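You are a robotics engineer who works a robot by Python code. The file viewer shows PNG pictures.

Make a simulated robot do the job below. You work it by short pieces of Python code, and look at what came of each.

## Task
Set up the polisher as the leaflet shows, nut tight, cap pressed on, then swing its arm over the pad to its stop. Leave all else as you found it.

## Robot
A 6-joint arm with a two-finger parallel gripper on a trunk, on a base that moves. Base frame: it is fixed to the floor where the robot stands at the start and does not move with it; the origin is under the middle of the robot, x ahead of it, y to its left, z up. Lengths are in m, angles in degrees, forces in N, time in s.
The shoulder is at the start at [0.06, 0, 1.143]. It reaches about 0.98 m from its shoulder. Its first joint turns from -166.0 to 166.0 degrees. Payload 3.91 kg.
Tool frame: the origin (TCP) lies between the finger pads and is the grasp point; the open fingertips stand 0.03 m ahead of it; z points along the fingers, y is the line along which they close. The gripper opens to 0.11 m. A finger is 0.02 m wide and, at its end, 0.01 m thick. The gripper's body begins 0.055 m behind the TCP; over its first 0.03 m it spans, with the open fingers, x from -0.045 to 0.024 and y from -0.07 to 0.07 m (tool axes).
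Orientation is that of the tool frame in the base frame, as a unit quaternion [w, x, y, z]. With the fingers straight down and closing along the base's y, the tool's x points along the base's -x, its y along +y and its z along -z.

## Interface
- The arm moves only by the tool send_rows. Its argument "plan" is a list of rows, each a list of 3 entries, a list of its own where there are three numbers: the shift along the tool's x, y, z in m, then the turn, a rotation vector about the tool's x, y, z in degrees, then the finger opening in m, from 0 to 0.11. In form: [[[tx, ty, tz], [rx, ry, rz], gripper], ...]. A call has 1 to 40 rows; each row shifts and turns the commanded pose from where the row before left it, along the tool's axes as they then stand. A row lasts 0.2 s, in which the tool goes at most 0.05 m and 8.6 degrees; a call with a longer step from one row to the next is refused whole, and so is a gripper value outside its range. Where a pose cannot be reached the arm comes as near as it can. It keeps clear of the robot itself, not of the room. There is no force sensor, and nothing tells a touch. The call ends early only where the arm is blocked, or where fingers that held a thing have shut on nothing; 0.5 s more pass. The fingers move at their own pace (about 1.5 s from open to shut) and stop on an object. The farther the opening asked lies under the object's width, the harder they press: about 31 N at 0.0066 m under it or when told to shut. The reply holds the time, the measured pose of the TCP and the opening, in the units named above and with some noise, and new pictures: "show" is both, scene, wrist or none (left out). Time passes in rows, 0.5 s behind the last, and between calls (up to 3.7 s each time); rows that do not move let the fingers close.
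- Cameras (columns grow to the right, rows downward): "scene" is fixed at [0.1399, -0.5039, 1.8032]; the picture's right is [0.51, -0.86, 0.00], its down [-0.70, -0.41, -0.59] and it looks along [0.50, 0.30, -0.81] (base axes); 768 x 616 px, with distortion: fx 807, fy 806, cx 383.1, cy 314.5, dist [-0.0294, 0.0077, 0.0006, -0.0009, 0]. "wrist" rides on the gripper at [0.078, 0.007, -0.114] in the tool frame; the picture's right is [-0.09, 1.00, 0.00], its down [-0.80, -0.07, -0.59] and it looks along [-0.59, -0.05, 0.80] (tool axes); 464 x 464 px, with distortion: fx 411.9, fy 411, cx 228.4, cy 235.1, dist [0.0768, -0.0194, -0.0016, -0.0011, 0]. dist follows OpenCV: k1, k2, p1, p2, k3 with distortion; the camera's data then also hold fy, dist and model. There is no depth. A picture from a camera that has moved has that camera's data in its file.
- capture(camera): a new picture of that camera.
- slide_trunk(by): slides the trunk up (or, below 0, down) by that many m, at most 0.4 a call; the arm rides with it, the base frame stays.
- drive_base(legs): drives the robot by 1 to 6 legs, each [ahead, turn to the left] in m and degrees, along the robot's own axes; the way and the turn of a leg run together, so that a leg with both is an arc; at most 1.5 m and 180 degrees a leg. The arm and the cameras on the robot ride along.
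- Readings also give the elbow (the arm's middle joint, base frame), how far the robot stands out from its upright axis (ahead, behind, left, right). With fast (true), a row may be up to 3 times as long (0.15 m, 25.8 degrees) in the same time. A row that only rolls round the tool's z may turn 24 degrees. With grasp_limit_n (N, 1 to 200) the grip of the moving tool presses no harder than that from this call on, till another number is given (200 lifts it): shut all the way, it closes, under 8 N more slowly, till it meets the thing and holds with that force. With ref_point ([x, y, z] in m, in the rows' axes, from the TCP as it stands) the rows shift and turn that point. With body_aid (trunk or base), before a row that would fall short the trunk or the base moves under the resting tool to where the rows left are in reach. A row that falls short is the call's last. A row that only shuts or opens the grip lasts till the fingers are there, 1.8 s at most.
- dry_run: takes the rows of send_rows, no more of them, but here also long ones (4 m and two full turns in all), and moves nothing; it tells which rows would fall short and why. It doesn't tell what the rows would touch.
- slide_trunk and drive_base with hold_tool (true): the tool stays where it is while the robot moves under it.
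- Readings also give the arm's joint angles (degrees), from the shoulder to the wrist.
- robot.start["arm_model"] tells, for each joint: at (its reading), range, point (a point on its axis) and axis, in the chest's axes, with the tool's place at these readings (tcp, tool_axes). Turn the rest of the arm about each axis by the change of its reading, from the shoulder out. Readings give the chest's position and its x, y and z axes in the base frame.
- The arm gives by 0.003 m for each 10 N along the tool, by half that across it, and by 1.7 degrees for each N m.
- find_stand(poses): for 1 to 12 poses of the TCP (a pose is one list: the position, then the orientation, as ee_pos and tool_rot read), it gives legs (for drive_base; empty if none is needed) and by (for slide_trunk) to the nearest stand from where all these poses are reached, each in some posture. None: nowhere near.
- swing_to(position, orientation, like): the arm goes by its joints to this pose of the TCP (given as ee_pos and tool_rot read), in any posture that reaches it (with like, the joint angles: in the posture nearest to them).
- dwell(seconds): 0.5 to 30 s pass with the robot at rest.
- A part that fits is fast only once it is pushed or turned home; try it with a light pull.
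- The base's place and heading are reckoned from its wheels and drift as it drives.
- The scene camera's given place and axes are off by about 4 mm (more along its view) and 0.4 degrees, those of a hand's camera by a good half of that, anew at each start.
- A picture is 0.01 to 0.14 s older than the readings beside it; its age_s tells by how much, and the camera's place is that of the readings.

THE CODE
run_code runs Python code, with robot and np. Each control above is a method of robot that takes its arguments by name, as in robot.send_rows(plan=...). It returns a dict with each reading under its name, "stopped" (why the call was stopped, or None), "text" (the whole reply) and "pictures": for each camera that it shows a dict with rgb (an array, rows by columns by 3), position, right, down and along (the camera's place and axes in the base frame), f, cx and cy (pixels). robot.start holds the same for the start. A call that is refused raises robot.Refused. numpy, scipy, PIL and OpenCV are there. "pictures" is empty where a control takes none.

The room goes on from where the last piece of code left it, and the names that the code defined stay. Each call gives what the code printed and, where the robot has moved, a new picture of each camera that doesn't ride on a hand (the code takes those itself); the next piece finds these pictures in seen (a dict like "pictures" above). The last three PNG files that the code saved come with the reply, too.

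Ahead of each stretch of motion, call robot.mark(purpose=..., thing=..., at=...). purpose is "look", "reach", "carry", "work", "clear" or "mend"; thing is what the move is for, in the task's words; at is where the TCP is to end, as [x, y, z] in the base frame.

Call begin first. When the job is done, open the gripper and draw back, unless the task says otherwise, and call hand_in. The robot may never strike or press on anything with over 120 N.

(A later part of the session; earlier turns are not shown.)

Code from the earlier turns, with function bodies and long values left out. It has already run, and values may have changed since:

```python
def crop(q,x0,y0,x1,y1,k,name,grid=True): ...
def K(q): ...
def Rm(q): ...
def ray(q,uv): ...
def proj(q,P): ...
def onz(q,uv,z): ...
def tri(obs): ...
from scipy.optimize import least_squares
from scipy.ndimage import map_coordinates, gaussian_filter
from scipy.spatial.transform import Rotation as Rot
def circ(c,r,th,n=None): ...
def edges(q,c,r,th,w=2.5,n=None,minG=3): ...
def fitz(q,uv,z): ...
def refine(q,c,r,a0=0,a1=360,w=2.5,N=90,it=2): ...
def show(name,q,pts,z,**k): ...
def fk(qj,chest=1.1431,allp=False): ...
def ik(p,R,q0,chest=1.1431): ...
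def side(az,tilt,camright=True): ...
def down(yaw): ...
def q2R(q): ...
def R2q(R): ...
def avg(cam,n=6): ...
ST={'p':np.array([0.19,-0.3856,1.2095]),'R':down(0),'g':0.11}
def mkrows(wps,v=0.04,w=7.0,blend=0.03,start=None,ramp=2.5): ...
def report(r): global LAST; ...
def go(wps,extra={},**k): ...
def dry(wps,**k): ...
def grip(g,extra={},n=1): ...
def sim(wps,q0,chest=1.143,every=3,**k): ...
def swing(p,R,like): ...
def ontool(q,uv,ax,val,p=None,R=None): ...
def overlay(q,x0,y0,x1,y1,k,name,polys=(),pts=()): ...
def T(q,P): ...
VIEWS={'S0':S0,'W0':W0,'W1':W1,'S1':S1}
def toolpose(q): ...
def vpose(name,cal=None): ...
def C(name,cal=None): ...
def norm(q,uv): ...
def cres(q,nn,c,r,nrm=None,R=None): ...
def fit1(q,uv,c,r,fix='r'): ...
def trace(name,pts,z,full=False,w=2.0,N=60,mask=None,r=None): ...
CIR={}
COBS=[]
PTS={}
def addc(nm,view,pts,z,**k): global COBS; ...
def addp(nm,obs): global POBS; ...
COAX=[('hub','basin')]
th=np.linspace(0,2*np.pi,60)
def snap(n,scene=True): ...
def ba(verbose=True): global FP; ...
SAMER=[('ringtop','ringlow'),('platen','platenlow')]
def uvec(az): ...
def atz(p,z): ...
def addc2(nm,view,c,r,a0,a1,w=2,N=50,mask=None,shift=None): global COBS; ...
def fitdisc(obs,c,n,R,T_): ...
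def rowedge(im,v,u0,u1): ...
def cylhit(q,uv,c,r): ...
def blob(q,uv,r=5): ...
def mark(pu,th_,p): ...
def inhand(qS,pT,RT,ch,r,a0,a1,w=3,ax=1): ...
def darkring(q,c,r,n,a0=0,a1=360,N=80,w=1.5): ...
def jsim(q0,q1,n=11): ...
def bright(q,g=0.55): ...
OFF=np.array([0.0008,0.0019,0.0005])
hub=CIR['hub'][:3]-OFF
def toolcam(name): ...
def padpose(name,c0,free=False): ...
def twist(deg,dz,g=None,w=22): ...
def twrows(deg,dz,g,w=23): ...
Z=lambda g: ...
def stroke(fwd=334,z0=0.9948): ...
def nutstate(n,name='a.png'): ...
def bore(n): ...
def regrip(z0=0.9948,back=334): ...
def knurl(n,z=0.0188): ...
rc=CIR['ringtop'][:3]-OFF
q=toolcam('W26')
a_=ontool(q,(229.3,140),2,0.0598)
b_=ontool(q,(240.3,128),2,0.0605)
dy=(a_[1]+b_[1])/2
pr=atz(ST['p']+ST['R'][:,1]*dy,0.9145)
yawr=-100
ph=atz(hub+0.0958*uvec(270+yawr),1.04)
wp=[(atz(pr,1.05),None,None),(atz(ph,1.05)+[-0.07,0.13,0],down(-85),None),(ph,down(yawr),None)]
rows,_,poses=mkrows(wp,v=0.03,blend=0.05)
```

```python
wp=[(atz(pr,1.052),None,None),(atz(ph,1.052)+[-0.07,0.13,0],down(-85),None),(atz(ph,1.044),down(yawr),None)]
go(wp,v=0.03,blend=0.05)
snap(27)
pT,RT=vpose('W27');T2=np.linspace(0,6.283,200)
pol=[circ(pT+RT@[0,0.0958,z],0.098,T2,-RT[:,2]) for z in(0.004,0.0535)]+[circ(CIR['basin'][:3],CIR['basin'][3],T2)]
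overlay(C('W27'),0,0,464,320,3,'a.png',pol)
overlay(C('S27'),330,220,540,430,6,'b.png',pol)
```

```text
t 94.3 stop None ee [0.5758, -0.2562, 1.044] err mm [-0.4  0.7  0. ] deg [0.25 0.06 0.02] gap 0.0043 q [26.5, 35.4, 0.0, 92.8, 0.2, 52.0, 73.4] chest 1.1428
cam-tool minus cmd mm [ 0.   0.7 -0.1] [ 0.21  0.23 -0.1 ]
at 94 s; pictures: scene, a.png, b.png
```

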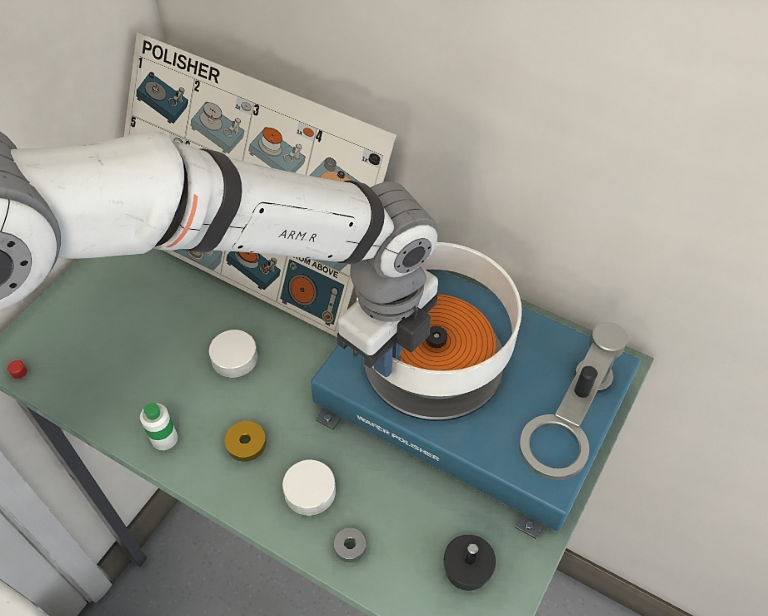

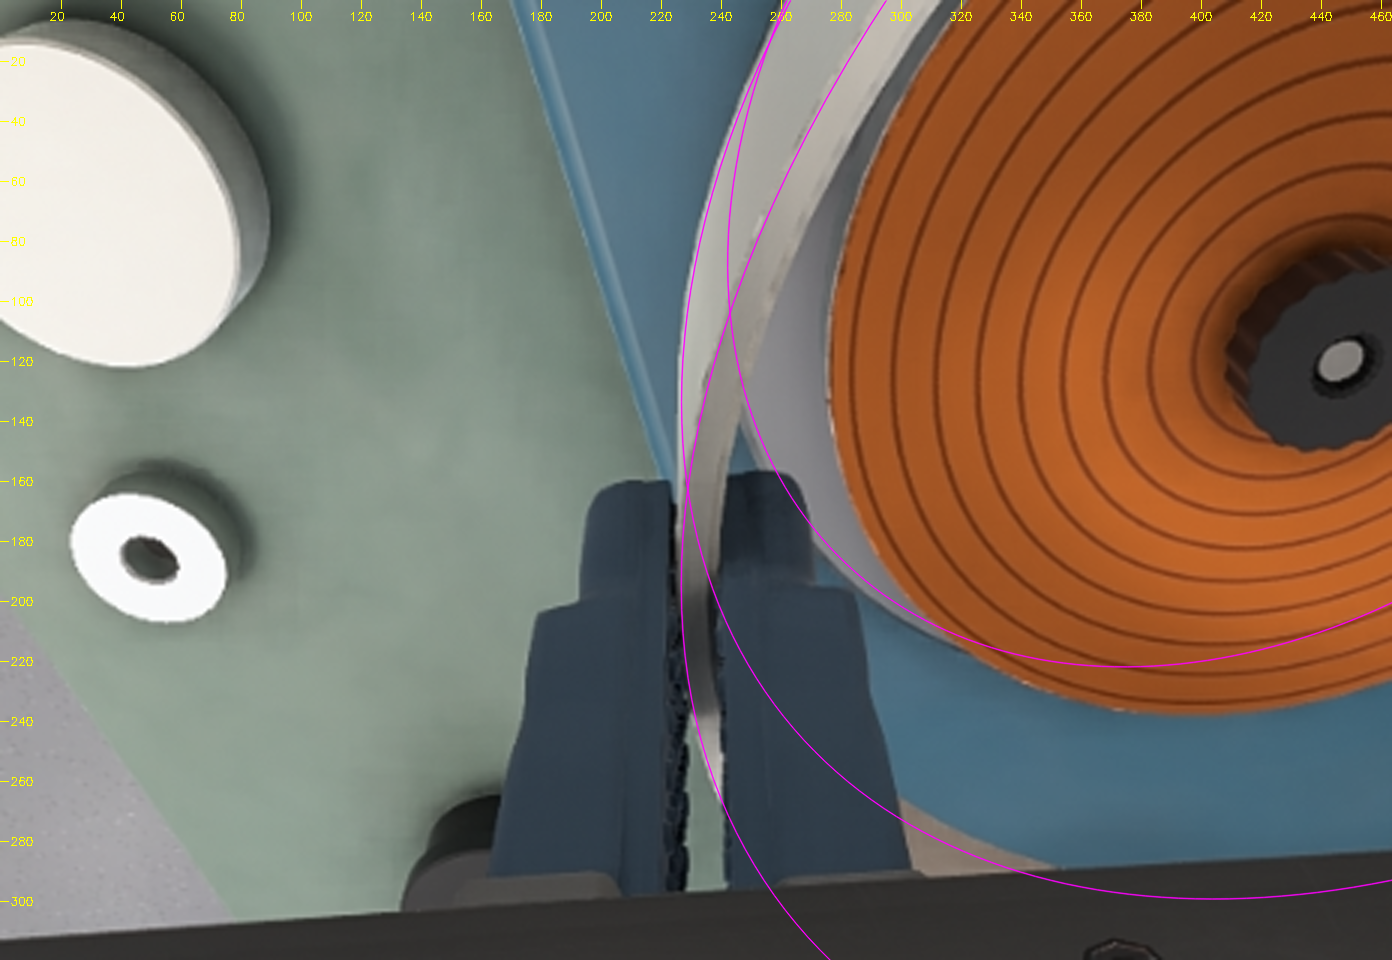

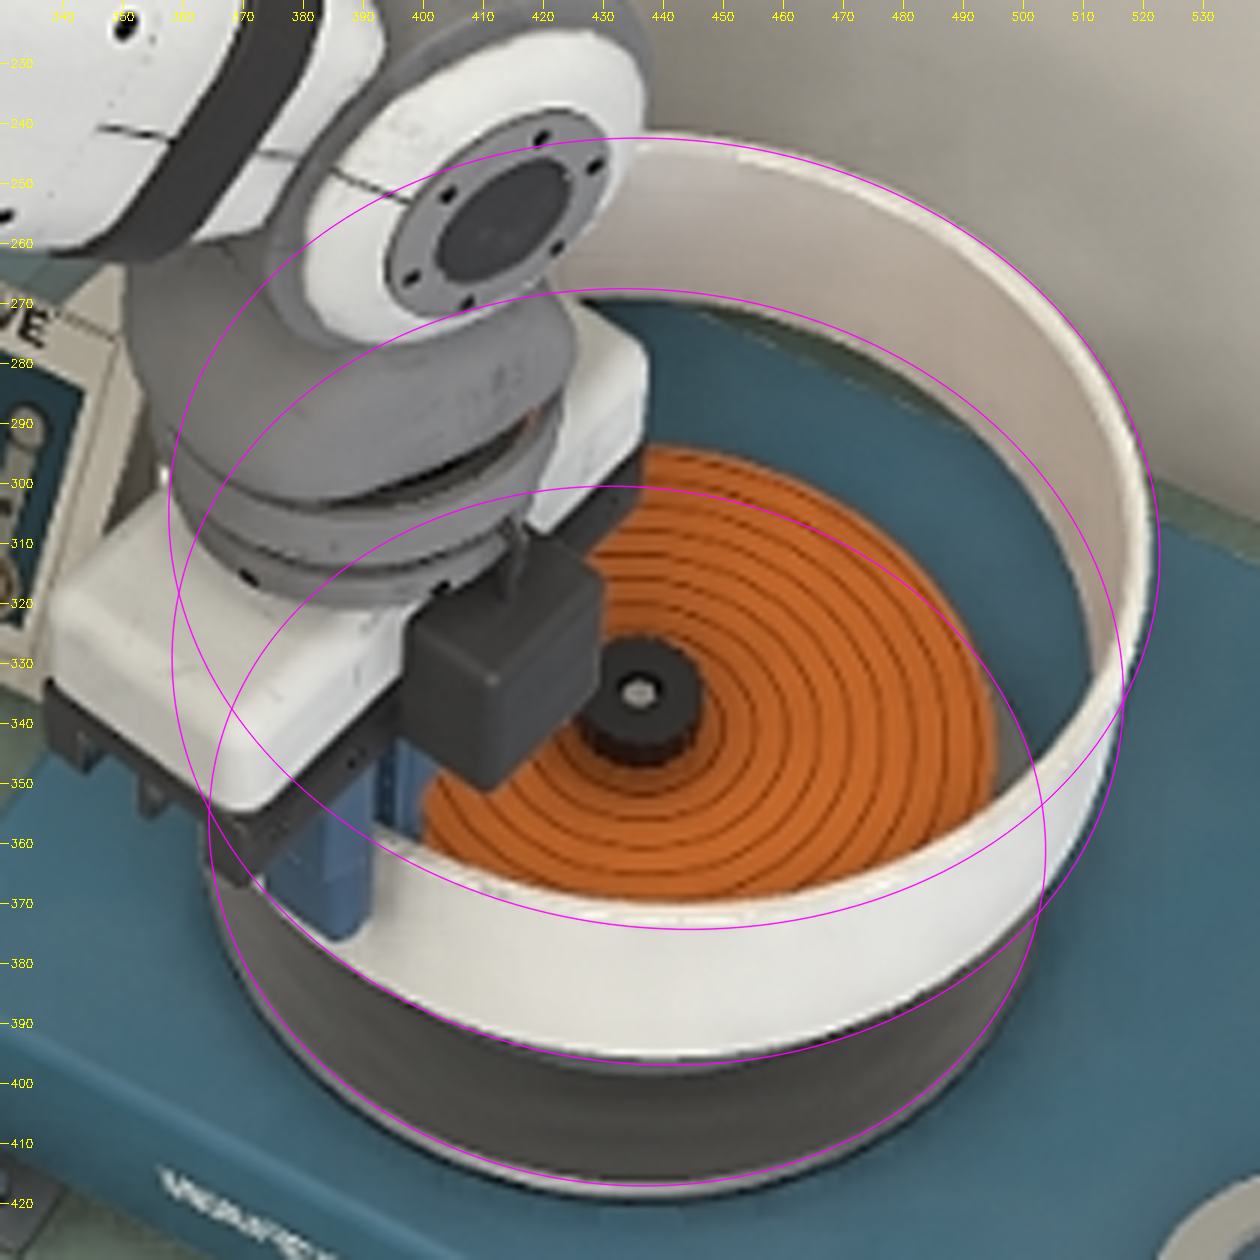

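```python
addp('tip',[('W27',(446.5,119.7)),('W15',(232.3,134.2))])
addc('greyc','S26',[(333.3,543),(350,527),(365.6,543),(349,558)],0.874,full=True,w=1.2)
addc('greyc','W27',[(23,181),(42,163.7),(75,191),(56,207)],0.874,full=True,w=2)
ba(['tip','hub','greyc','grey','basin','ringlow','ringtop'])
def ringfit(n,zc=0.0535):
    pT,RT=vpose('W%d'%n);qS=C('S%d'%n);qW=C('W%d'%n);nv=-RT[:,2];cb=pT+RT@[0.001,0.0955,zc];H_=0.0496;Ro=0.0982
    ob=[(qS,edges(qS,cb+H_*nv,Ro,np.radians(np.linspace(-65,25,30)),2.0,nv),H_),(qS,edges(qS,cb,Ro,np.radians(np.linspace(-175,-80,30)),2,nv),0),(qW,edges(qW,cb,Ro,np.radians(np.linspace(133,162,20)),3,nv),0)]
    NN=[norm(q,e) for q,e,_ in ob]
    def f(x):
        v=np.array([x[3],x[4],1]);v/=np.linalg.norm(v);g=x[:3]-0.0955*(RT[:,1]-v*(v@RT[:,1]))
        return np.concatenate([cres(q,nn,x[:3]+h*v,Ro,v) for (q,e,h),nn in zip(ob,NN)]+[[(g[2]-(pT[2]-zc))/0.0003],(x[3:]-nv[:2])/0.01])
    s=least_squares(f,np.r_[cb,nv[:2]],x_scale=.001,loss='soft_l1',f_scale=.4);print('ring bottom',s.x[:3],'tilt',np.degrees(s.x[3:]),'off mm',(s.x[:2]-CIR['hub'][:2])*1e3,np.std(s.fun));return s.x
x=ringfit(27)
q=C('W9');print([cylhit(q,uv,CIR['hub'][:3],0.0918)[2].round(4) for uv in[(383,100),(394,100),(408,100)]])
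e=edges(C('S0'),atz(CIR['hub'],0.9215),0.092,np.radians(np.linspace(-200,-100,40)),1.2);print(np.linalg.norm(onz(C('S0'),e,0.921)[:,:2]-CIR['hub'][:2],axis=1).mean())
```

```text
S26 [ 0.4184 -0.2984  0.874 ] 0.0378 60 0.15
W27 [ 0.4185 -0.3003  0.874 ] 0.0377 60 0.12
cost 83.7 scene [-2.7873 -0.9172  0.9557] [-0.0939 -0.51   -0.0609] wrist [ 0.7709 -2.0319  2.1945] [ 0.0233 -0.1052  0.1761] fp [0.0096 0.0287]
hub [ 0.6711 -0.2725  0.9442] D 0.0519 sd [0.8 0.4 0.5 0.1]
basin [ 0.6711 -0.2725  0.9262] D 0.1813 sd [0.8 0.5 0.6 0.4]
ringtop [0.5391 0.1807 0.9107] D 0.1959 sd [0.5 0.9 0.6 0.3]
ringlow [0.539  0.1805 0.8611] D 0.1963 sd [0.6 0.9 0.6 0.3]
greyc [ 0.4184 -0.2989  0.8733] D 0.0378 sd [0.5 0.5 0.9 0.1]
tip [ 0.6708 -0.2728  0.9733]
grey [ 0.4184 -0.2988  0.8734]
ring bottom [ 0.6706 -0.2712  0.9897] tilt [ 0.424  -0.1894] off mm [-0.4779  1.3175] 0.13335043620723228
[np.float64(0.9278), np.float64(0.9248), np.float64(0.9209)]
0.0904164163356028
at 94 s; pictures: none, as the robot has not moved
```

```python
Rr=Rot.from_rotvec(np.radians([-0.15,-0.3,0])).as_matrix()@ST['R']
pl=atz(ST['p']+[0.0002,-0.0011,0],0.9752)
go([(atz(pl,1.01),Rr,None),(pl,None,None)],v=0.012,ramp=3.5)
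snap(28)
x=ringfit(28)
crop(C('W28'),0,0,464,320,3,'a.png');crop(C('S28'),330,240,540,450,5,'b.png')
```

```text
t 96.7 stop None ee [0.5747, -0.2572, 0.9753] err mm [-1.7  0.8  0.1] deg [-0.05 -0.17 -0.07] gap 0.0043 q [26.5, 41.0, 0.0, 95.0, 0.1, 43.5, 73.4] chest 1.1428
cam-tool minus cmd mm [-1.2  1.7 -0.1] [0.13 0.05 0.06]
ring bottom [ 0.6696 -0.2724  0.924 ] tilt [-0.3821  0.3246] off mm [-1.4843  0.0964] 0.6638819990443188
at 97 s; pictures: scene, a.png, b.png
```

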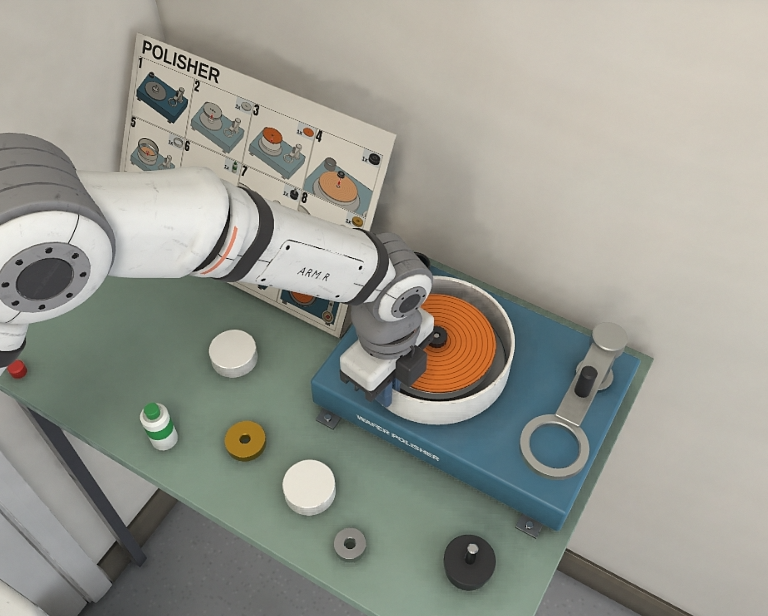

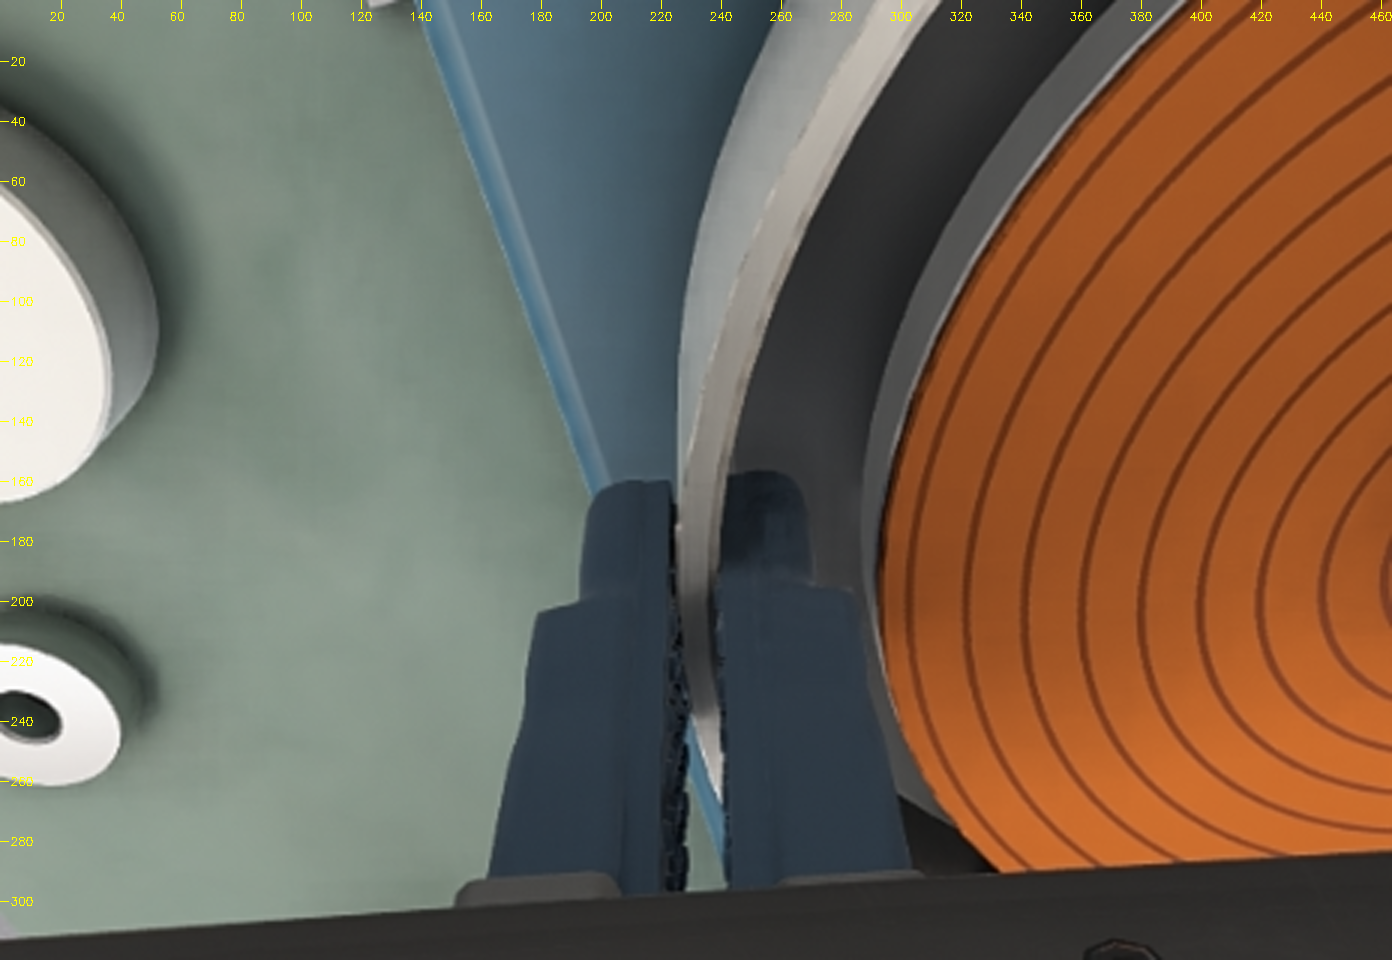

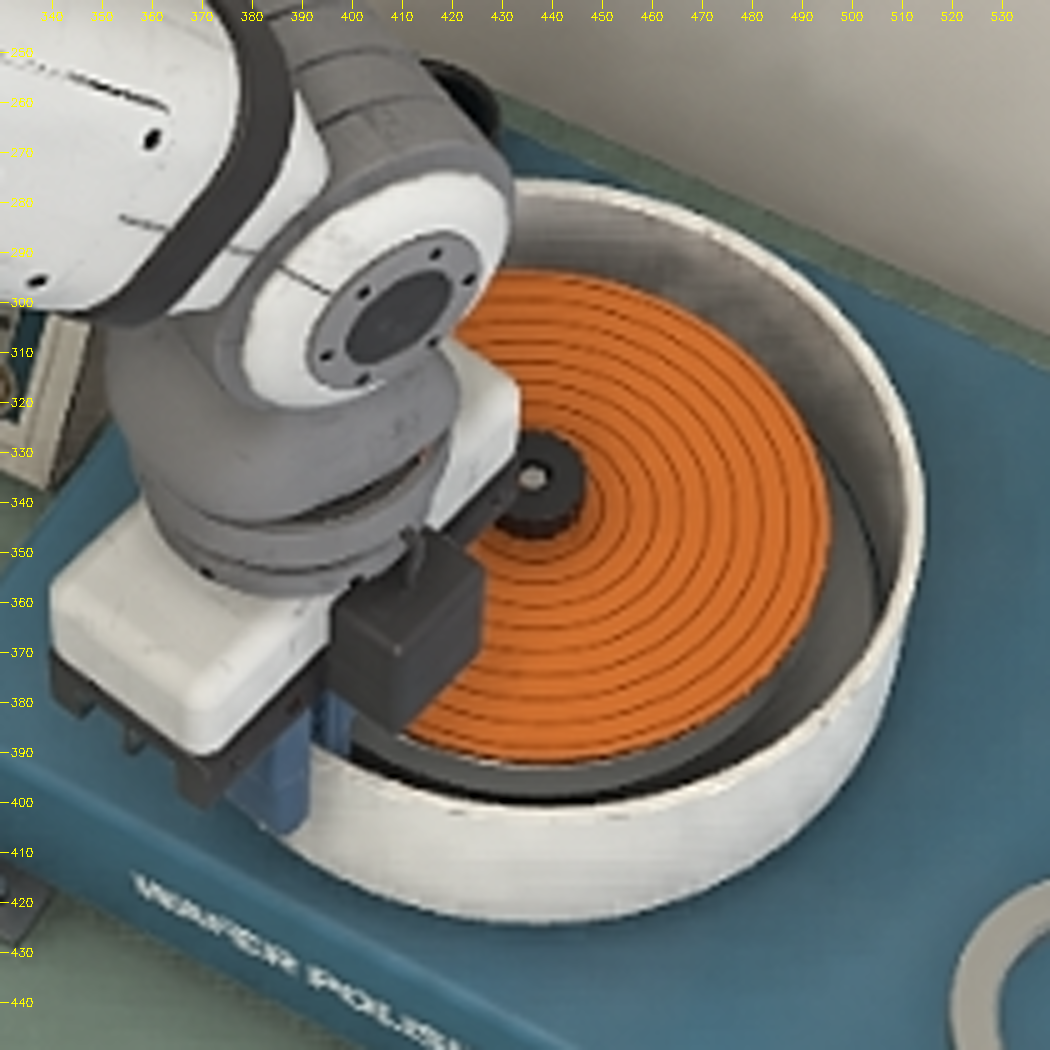

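```python
def ringfit2(n,cb=None):
    qS=C('S%d'%n);nv=np.array([0,0,1.]);cb=atz(CIR['hub'],0.9212);H_=0.0496;Ro=0.0982
    ob=[(qS,edges(qS,cb+H_*nv,Ro,np.radians(np.linspace(-65,25,30)),2.0,nv),H_),(qS,edges(qS,cb,Ro,np.radians(np.linspace(-175,-80,30)),2,nv),0)]
    if n>28: ob.append((qS,edges(qS,cb+H_*nv,Ro,np.radians(np.linspace(25,120,30)),2.0,nv),H_))
    NN=[norm(q,e) for q,e,_ in ob]
    s=least_squares(lambda x:np.concatenate([cres(q,nn,np.r_[x,0.9212+h],Ro) for (q,e,h),nn in zip(ob,NN)]),cb[:2],x_scale=.001,loss='soft_l1',f_scale=.4);print('off mm',(s.x-CIR['hub'][:2])*1e3,np.std(s.fun),[np.mean(a).round(2) for a in np.array_split(s.fun,6)])
ringfit2(28)
for v in('W27','W28'):
    im=VIEWS[v]['rgb'].astype(float);print([round(rowedge(im,r_,a,b),2) for r_,a,b in[(10,250,266),(10,300,315),(60,230,245),(60,265,285)]])
```

```text
off mm [0.6859 0.185 ] 0.11563137686021029 [np.float64(-0.01), np.float64(0.05), np.float64(0.03), np.float64(0.05), np.float64(-0.03), np.float64(0.02)]
[np.float64(255.95), np.float64(305.75), np.float64(236.7), np.float64(276.17)]
[np.float64(256.24), np.float64(305.82), np.float64(236.73), np.float64(276.24)]
at 97 s; pictures: none, as the robot has not moved
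```

```python
bt=PTS['bcap']-OFF
mark('clear','splash ring',atz(ST['p'],1.04))
grip(0.013)
mark('reach','bottle',atz(bt,0.922))
go([(atz(ST['p'],1.045),None,None),(atz(bt,1.025),down(0),0.056),(atz(bt,1.0),None,None)],blend=0.025,w=8)
snap(29);ringfit2(29)
b=atz(PTS['bcap'],0.861)
overlay(C('W29'),0,0,464,320,3,'a.png',[circ(b,0.018,th),circ(b+[0,0,.055],0.018,th),circ(PTS['bcap'],0.009,th)])
```

```text
t 97.5 stop None ee [0.5757, -0.2571, 0.9756] err mm [-0.7  0.9  0.4] deg [-0.05 -0.17 -0.07] gap 0.0131 q [26.6, 41.0, 0.0, 95.0, 0.1, 43.5, 73.4] chest 1.1428
t 101.4 stop None ee [0.4158, -0.0161, 1.0002] err mm [-1.1  0.6  0.2] deg [ 0.   -0.23  0.11] gap 0.0562 q [2.6, 16.8, 0.0, 135.8, 0.0, 27.2, -2.7] chest 1.1428
cam-tool minus cmd mm [ 0.2  2.3 -0.5] [-0.08 -0.1   0.04]
off mm [0.0692 0.2562] 0.1002037658145309 [np.float64(-0.0), np.float64(-0.02), np.float64(0.0), np.float64(-0.03), np.float64(0.01), np.float64(-0.03)]
at 101 s; pictures: scene, a.png
```

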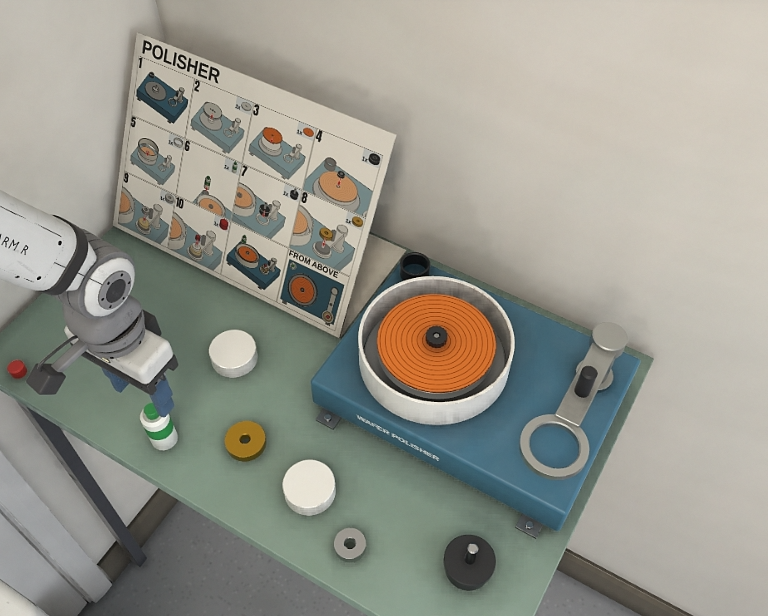

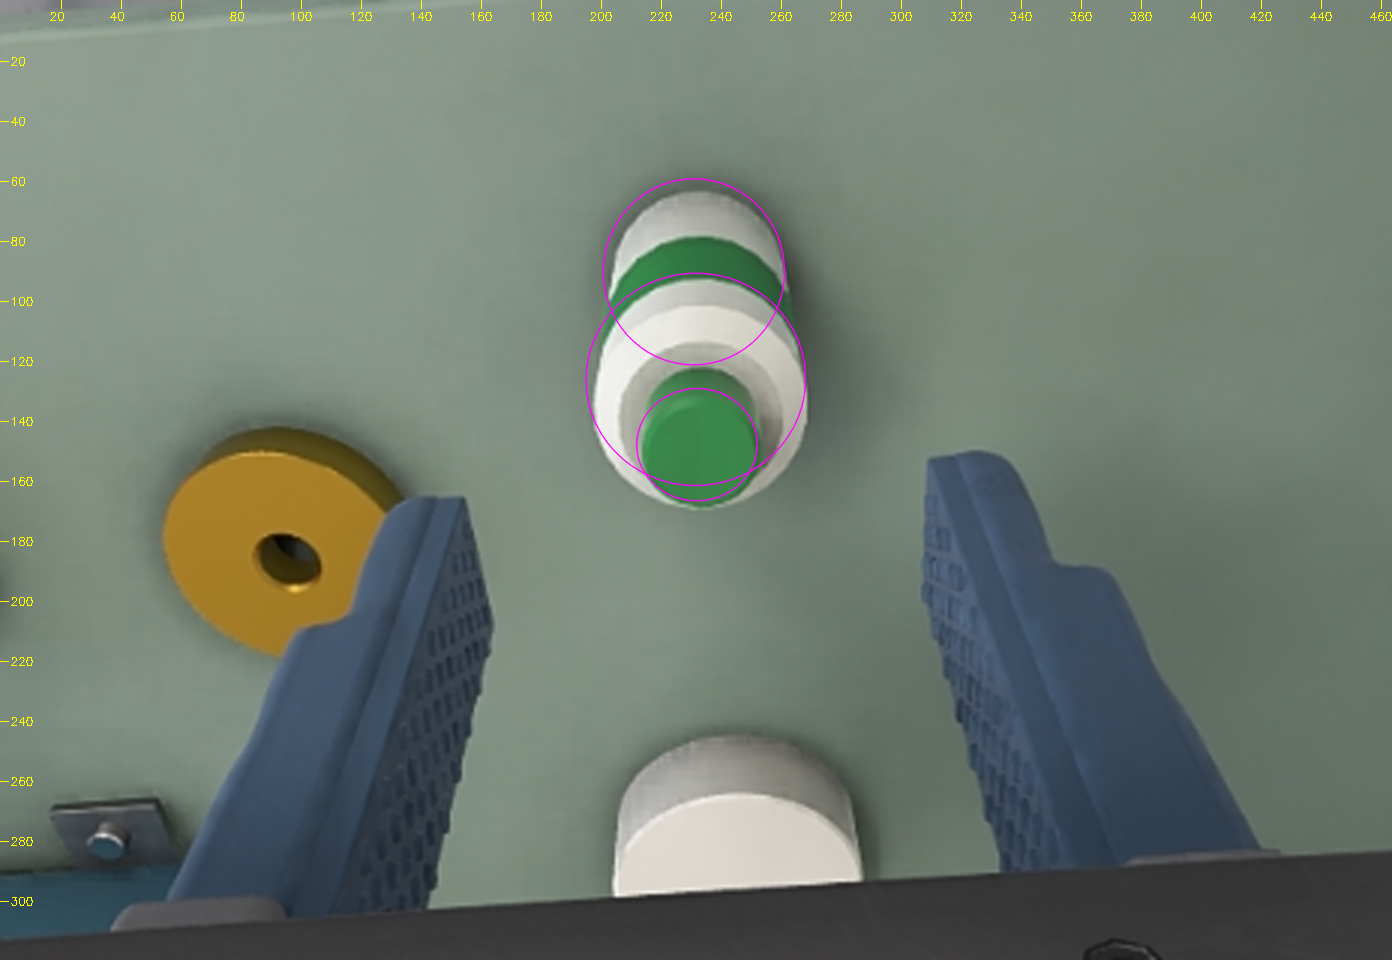

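```python
addp('bcap',[('W29',(232.9,150.6))]);addp('bolt',[('W29',(34.8,280.6))])
addc('yellow','W29',[(88,218),(65,205),(54,179),(64,157),(87,150),(110,156),(125,169)],0.8737,w=1.5)
COBS=[o for o in COBS if o[0]!='holder']
addc('holder','S0',[(399.7,263),(404,255),(414.5,251.4),(425,255),(429.5,263)],0.9415,w=1.2,mask=lambda u,v:(u>404)&(u<427))
e=np.array([(317,185.7),(314.8,195),(314.5,210),(315.7,226),(319.6,236.8)]*4);COBS.append(('holder','W5',norm(VIEWS['W5'],e),e))
addc('holderlow','S0',[(400,276),(404,281.5),(414,284.5),(424,281.5),(428.5,275)],0.921,w=1.2)
addc('holderlow','W1',[(183,100.7),(189,106),(193.5,118),(195,128),(192.5,135)],0.921,w=1.2)
addc('holderlow','W5',[(345,183.5),(349.5,191),(351.7,205),(352,220),(350,232)],0.921,w=1.2)
COAX.append(('holder','holderlow'));SAMER.append(('holder','holderlow'))
ba(['bcap','holder','holderlow','yellow','leaf'])
pT,RT=vpose('W29');print(RT.T@(PTS['bcap']-pT))
pgb=atz(ST['p']+PTS['bcap']-pT,0.922)
go([(pgb,None,None)],v=0.025)
grip(0.0)
snap(30,False);crop(C('W30'),100,60,370,310,4,'a.png')
ho=CIR['holder'][:3]-OFF
wp=[(atz(pgb,1.06),None,None),([0.66,-0.21,1.065],down(80),None),(atz(ho,1.06),down(90),None),(atz(ho,1.035),None,None)]
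sim(wp,LAST['joint angles'],blend=0.04,every=2);dry(wp,blend=0.04)
```

```text
W29 [ 0.4675 -0.1081  0.8737] 0.0515 60 0.19
S0 [ 0.7855 -0.1789  0.9415] 0.0398 31 0.18
S0 [ 0.7831 -0.1804  0.921 ] 0.0415 60 0.1
W1 [ 0.7813 -0.1811  0.921 ] 0.0409 60 0.08
W5 [ 0.7802 -0.182   0.921 ] 0.0408 60 0.11
cost 93.4 scene [-2.6355 -0.5997  1.5677] [-0.1104 -0.4972 -0.0865] wrist [ 1.0148 -1.9422  2.1753] [ 0.0568 -0.1147  0.1854] fp [0.0096 0.0289]
yellow [ 0.4671 -0.1093  0.8732] D 0.0518 sd [0.4 0.4 0.5 0.1]
holder [ 0.7848 -0.18    0.9417] D 0.0415 sd [1.  0.6 0.6 0.2]
holderlow [ 0.7847 -0.18    0.9199] D 0.0417 sd [1.  0.6 0.6 0.2]
leaf [ 0.8174 -0.1262  1.1255]
bcap [ 0.4179 -0.0149  0.9395]
[-0.0014  0.0001  0.0603]
t 103.0 stop None ee [0.417, -0.017, 0.9215] err mm [-1.3 -0.3 -0.5] deg [ 0.   -0.23  0.11] gap 0.0562 q [2.6, 29.0, 0.0, 136.4, 0.0, 14.4, -2.6] chest 1.1428
t 104.0 stop None ee [0.4173, -0.0168, 0.9217] err mm [-1.  -0.1 -0.3] deg [ 0.   -0.23  0.11] gap 0.0332 q [2.6, 29.0, 0.0, 136.3, 0.0, 14.5, -2.6] chest 1.1428
cam-tool minus cmd mm [ 0.3  0.8 -0.5] [-0.27 -0.02  0.07]
0 [ 0.418 -0.017  0.93 ] [  3.  28.   0. 136.  -0.  16.  -3.] 0.0
2 [ 0.418 -0.017  0.99 ] [  3.  18.   0. 136.  -0.  26.  -3.] 0.0
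4 [ 0.433 -0.029  1.056] [  4.  11.   0. 130.  -0.  38.  -9.] 0.0
6 [ 0.473 -0.061  1.061] [  8.  16.   0. 123.  -0.  42. -27.] 0.0
8 [ 0.513 -0.093  1.062] [ 12.  21.   0. 115.  -0.  45. -43.] 0.0
10 [ 0.554 -0.125  1.063] [ 14.  26.   0. 106.  -0.  48. -59.] 0.0
12 [ 0.594 -0.157  1.064] [ 16.  31.   0.  96.  -0.  52. -74.] 0.0
14 [ 0.634 -0.189  1.064] [ 18.  37.   0.  85.  -0.  57. -90.] 0.0
16 [ 0.698 -0.201  1.063] [  18.   47.    0.   68.   -0.   65. -101.] 0.0
18 [ 0.772 -0.185  1.058] [  15.   60.    0.   43.   -0.   77. -104.] 0.0
20 [ 0.784 -0.182  1.035] [  14.   64.    0.   38.   -0.   78. -104.] 0.0
21 rows
every row is in reach
at 104 s; pictures: scene, a.png
```

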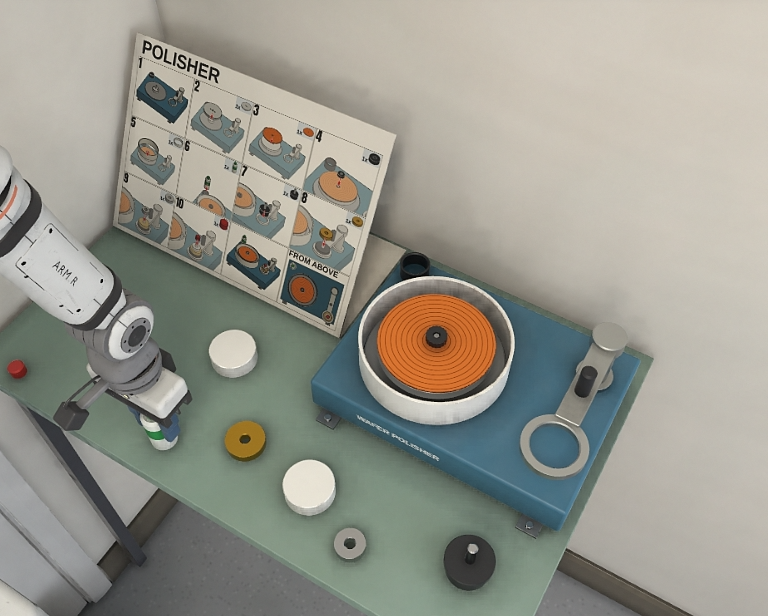

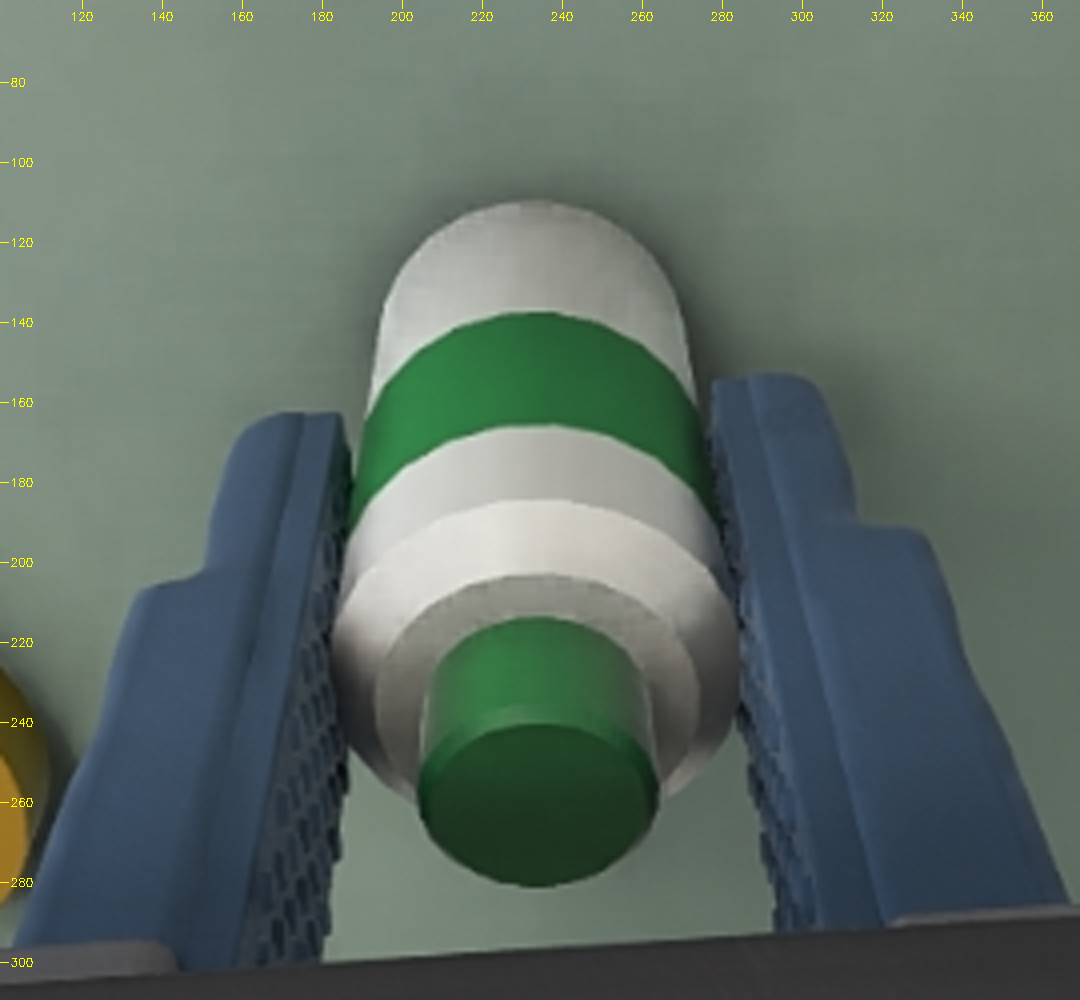

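```python
mark('carry','bottle',atz(ho,0.982))
wp=[(atz(pgb,1.06),None,None),([0.66,-0.21,1.065],down(80),None),(atz(ho,1.06),down(90),None),(atz(ho,1.022),None,None)]
go(wp,blend=0.04,v=0.035)
snap(31)
overlay(bright(C('W31')),100,30,370,290,4,'a.png',[circ(CIR[n][:3],CIR[n][3],th) for n in('holder','holderlow')])
crop(C('S31'),340,100,500,300,6,'b.png')
```

```text
t 108.9 stop None ee [0.7838, -0.1824, 1.0212] err mm [-0.2 -0.5 -0.8] deg [-0.08  0.24 -0.08] gap 0.0332 q [14.1, 64.7, 0.0, 39.4, -0.1, 76.1, -104.0] chest 1.1428
cam-tool minus cmd mm [-0.   1.7  0.3] [ 0.01 -0.06 -0.18]
at 109 s; pictures: scene, a.png, b.png
```

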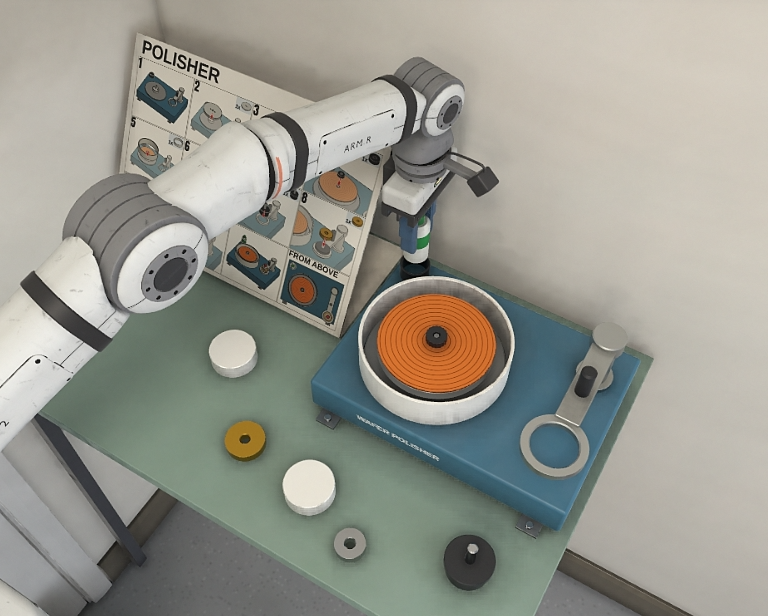

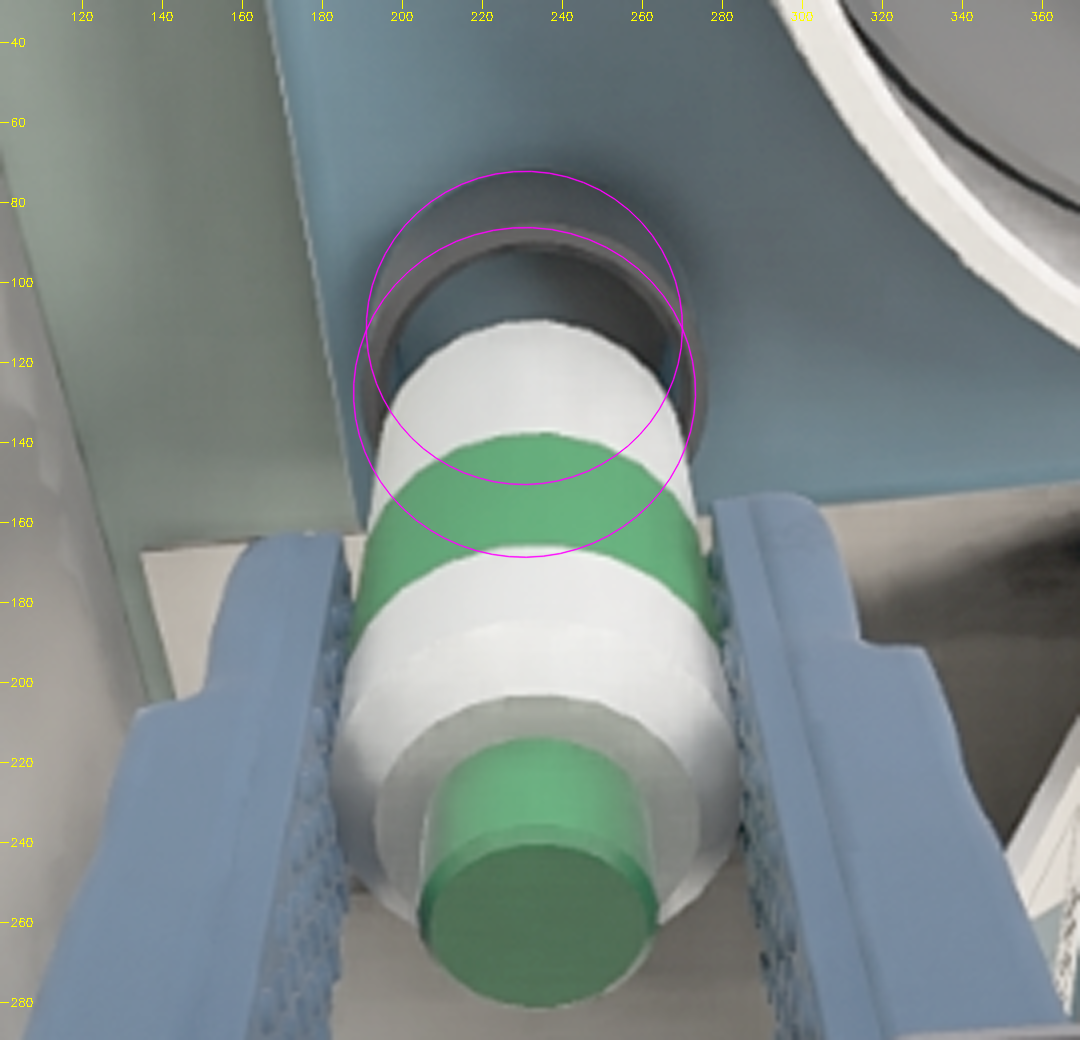

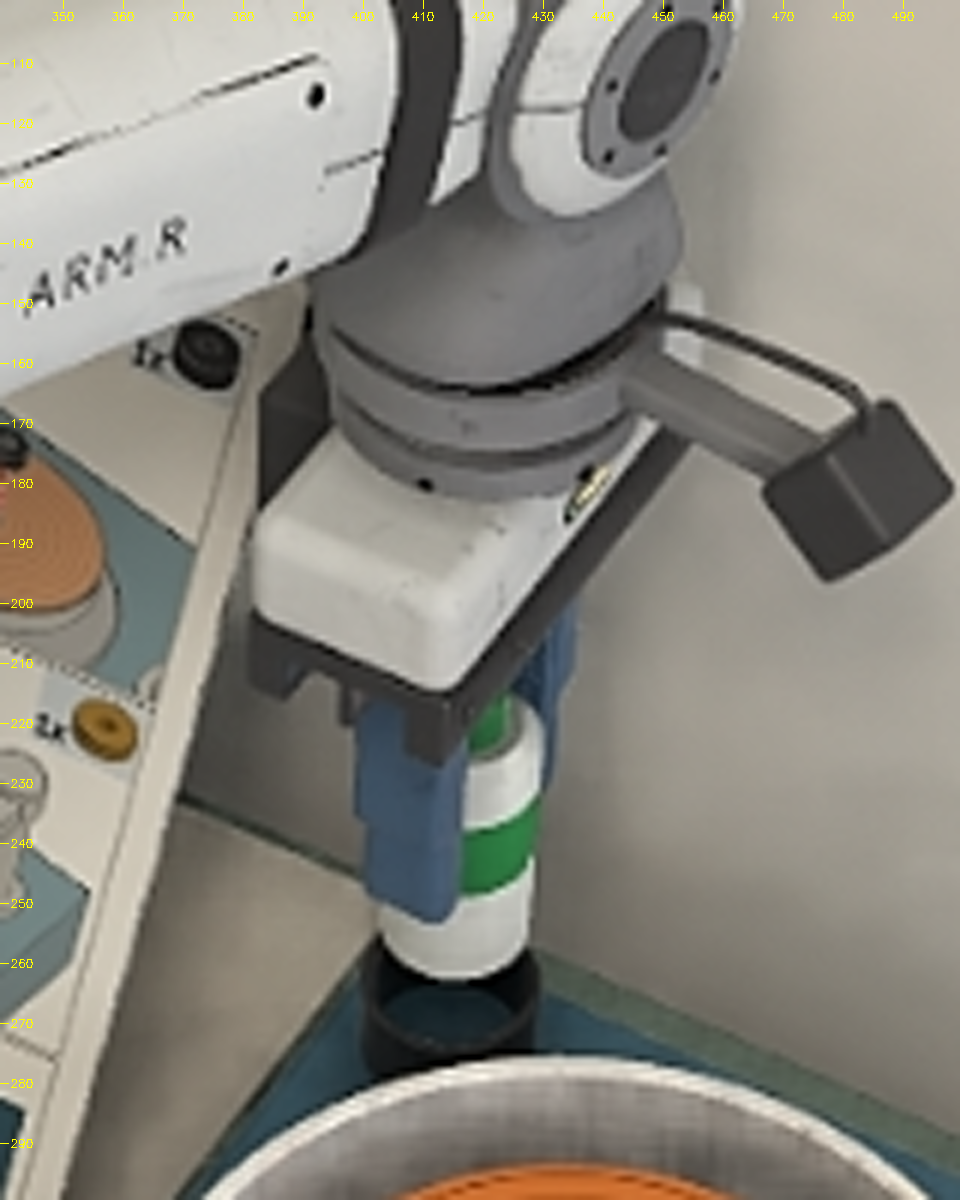

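```python
def tfit(n,c,r,a0=0,a1=360,w=3,g=0.55,fixr=False,mask=None):
    q=bright(toolcam('W%d'%n),g);c=np.array(c,float)
    for w_ in (w,1.5):
        e=edges(q,c,r,np.radians(np.linspace(a0,a1,60)),w_,minG=1.5)
        if mask is not None: e=e[mask(e[:,0],e[:,1])]
        if fixr:
            nn=norm(q,e);s=least_squares(lambda x:cres(q,nn,[*x,c[2]],r),c[:2],x_scale=.001,loss='soft_l1',f_scale=.4);c[:2]=s.x;res=s.fun
        else: c,r,res=fit1(q,e,c,r,'z')
    print('tool mm',(c*1e3).round(2),'D',round(2e3*r,2),len(e),np.std(res).round(2));return c
pT,RT=vpose('W31')
hc=tfit(31,[0.0003,0.0005,pT[2]-0.940],0.018,-65,65,w=3)
hc2=tfit(31,[0.0003,0.0005,pT[2]-0.9417],0.021,-100,100,w=2)
bc=tfit(31,[0,0,0.0605],0.0167,-60,60,w=3)
bc2=tfit(31,[0,0,-0.018],0.0085,90,270,w=3)
```

```text
tool mm [-1.03  0.49 82.32] D 38.67 60 0.1
tool mm [-0.27  0.51 80.62] D 42.29 60 0.41
tool mm [-0.12 -0.04 60.5 ] D 34.39 60 0.14
tool mm [  0.5   -0.33 -18.  ] D 17.55 60 0.54
at 109 s; pictures: none, as the robot has not moved
```

```python
pl=atz(ST['p']+ST['R']@[-0.0005,0.0005,0],0.9815)
go([(atz(pl,1.008),None,None),(pl,None,None)],v=0.01,ramp=3)
snap(32,False);crop(bright(C('W32')),100,30,370,290,3,'a.png')
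# carrier and arm geometry from the first pictures
Sc=C('S0');cp=PTS['cpin'];print(cp)
crop(bright(Sc),435,525,505,595,12,'b.png');crop(bright(C('W0')),180,220,250,290,12,'c.png')
```

```text
t 110.8 stop None ee [0.782, -0.1806, 0.9815] err mm [-1.5  0.8  0. ] deg [-0.08  0.24 -0.08] gap 0.0332 q [14.0, 66.7, 0.0, 41.5, -0.1, 71.9, -103.9] chest 1.1428
cam-tool minus cmd mm [ 0.5  1.4 -0.1] [-0.18  0.06 -0.23]
[ 0.4673 -0.4317  0.9256]
at 111 s; pictures: scene, a.png, b.png, c.png
```

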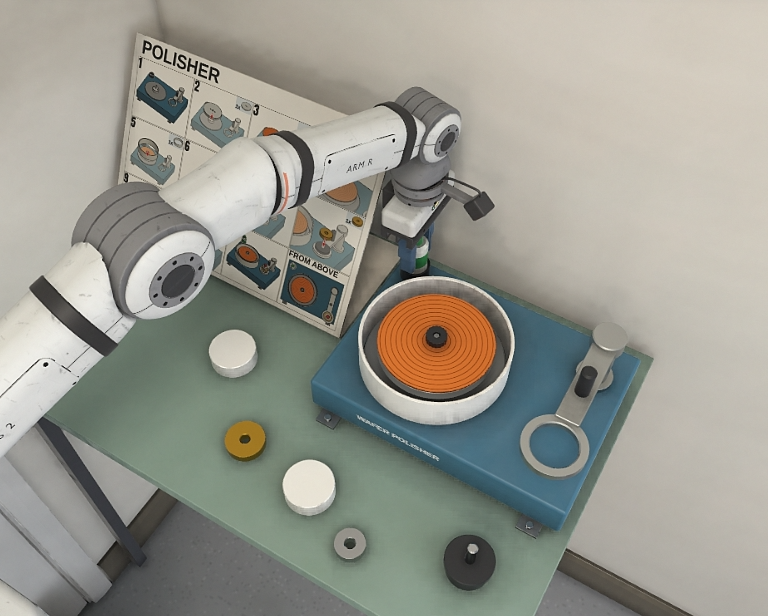

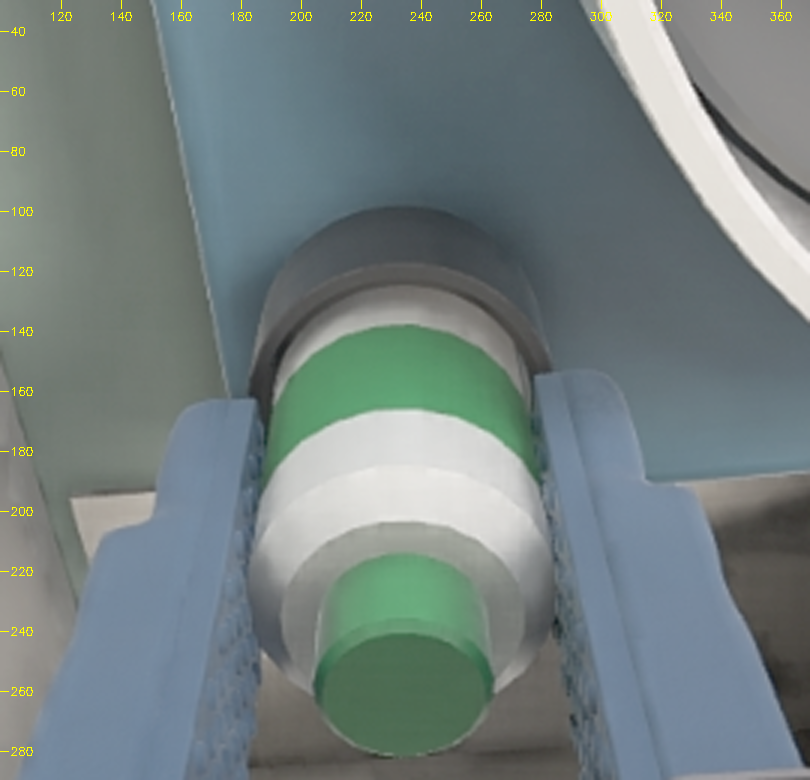

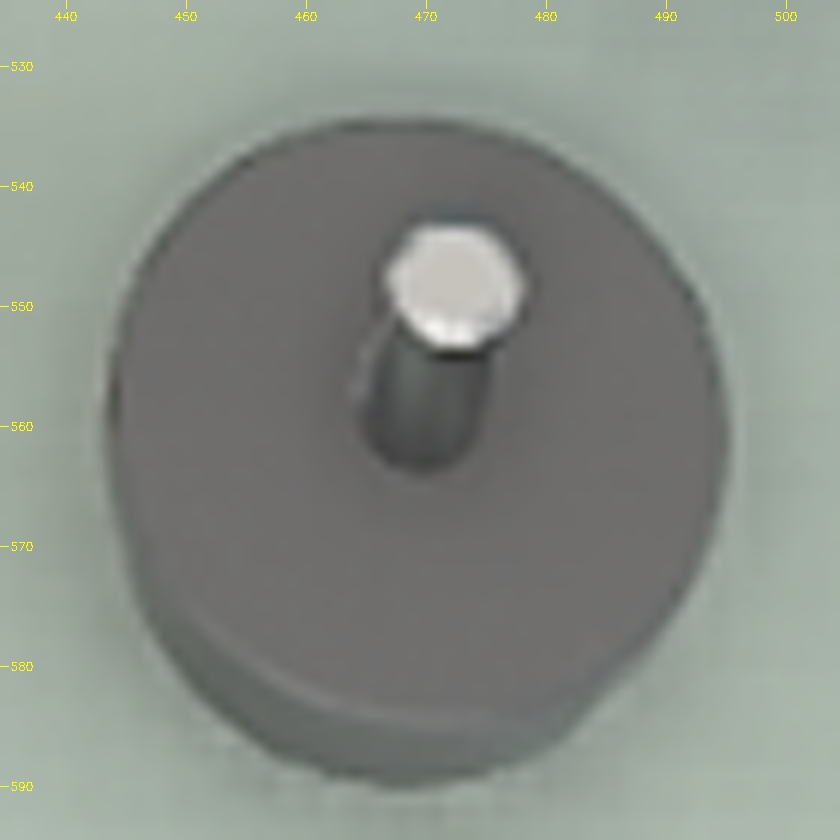

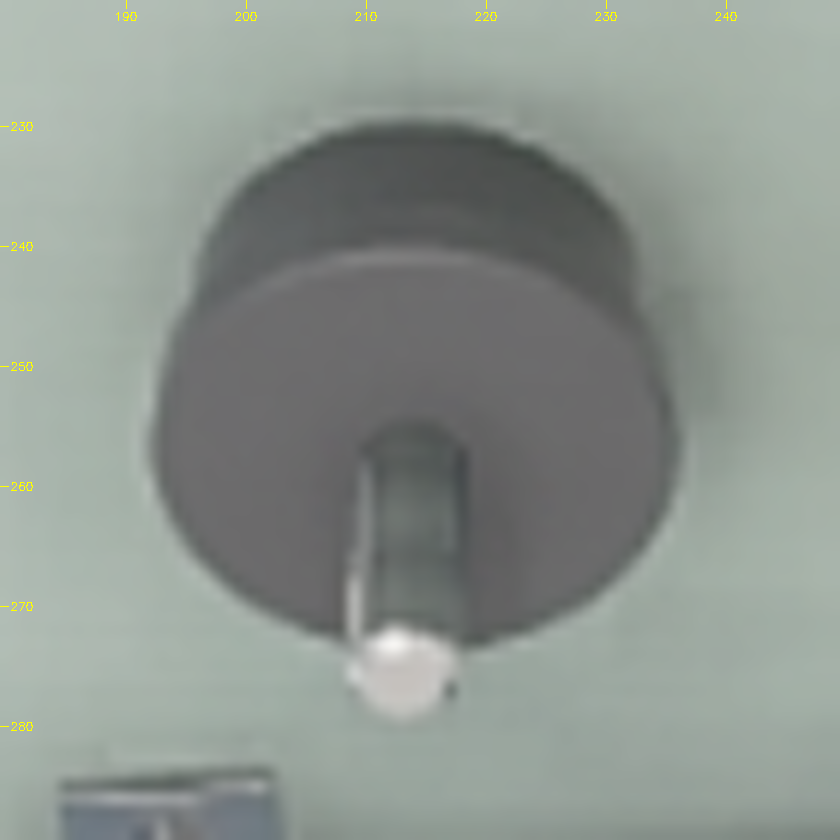

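```python
cq=PTS['cpin']-OFF
mark('clear','bottle',atz(ST['p'],1.06))
grip(0.045)
mark('reach','carrier',atz(cq,0.925))
go([(atz(ST['p'],1.065),None,None),([0.72,-0.235,1.065],down(85),None),(atz(cq,1.05),down(0),0.035),(atz(cq,1.02),None,None)],blend=0.025,w=8)
snap(33)
crop(bright(C('W33'),.7),0,0,464,320,3,'a.png');crop(C('S33'),500,300,660,490,6,'b.png')
```

```text
t 111.6 stop None ee [0.7832, -0.1799, 0.9821] err mm [-0.3  1.5  0.6] deg [-0.08  0.24 -0.08] gap 0.045 q [14.0, 66.6, 0.0, 41.8, -0.1, 71.7, -103.8] chest 1.1428
t 115.6 stop None ee [0.4661, -0.4343, 1.0187] err mm [-0.4 -0.7 -1.3] deg [ 0.   -0.23  0.23] gap 0.035 q [47.0, 39.5, 0.0, 89.7, 0.3, 50.7, -47.3] chest 1.1428
cam-tool minus cmd mm [ 1.  -0.1 -1.1] [-0.03 -0.17 -0.06]
at 116 s; pictures: scene, a.png, b.png
```

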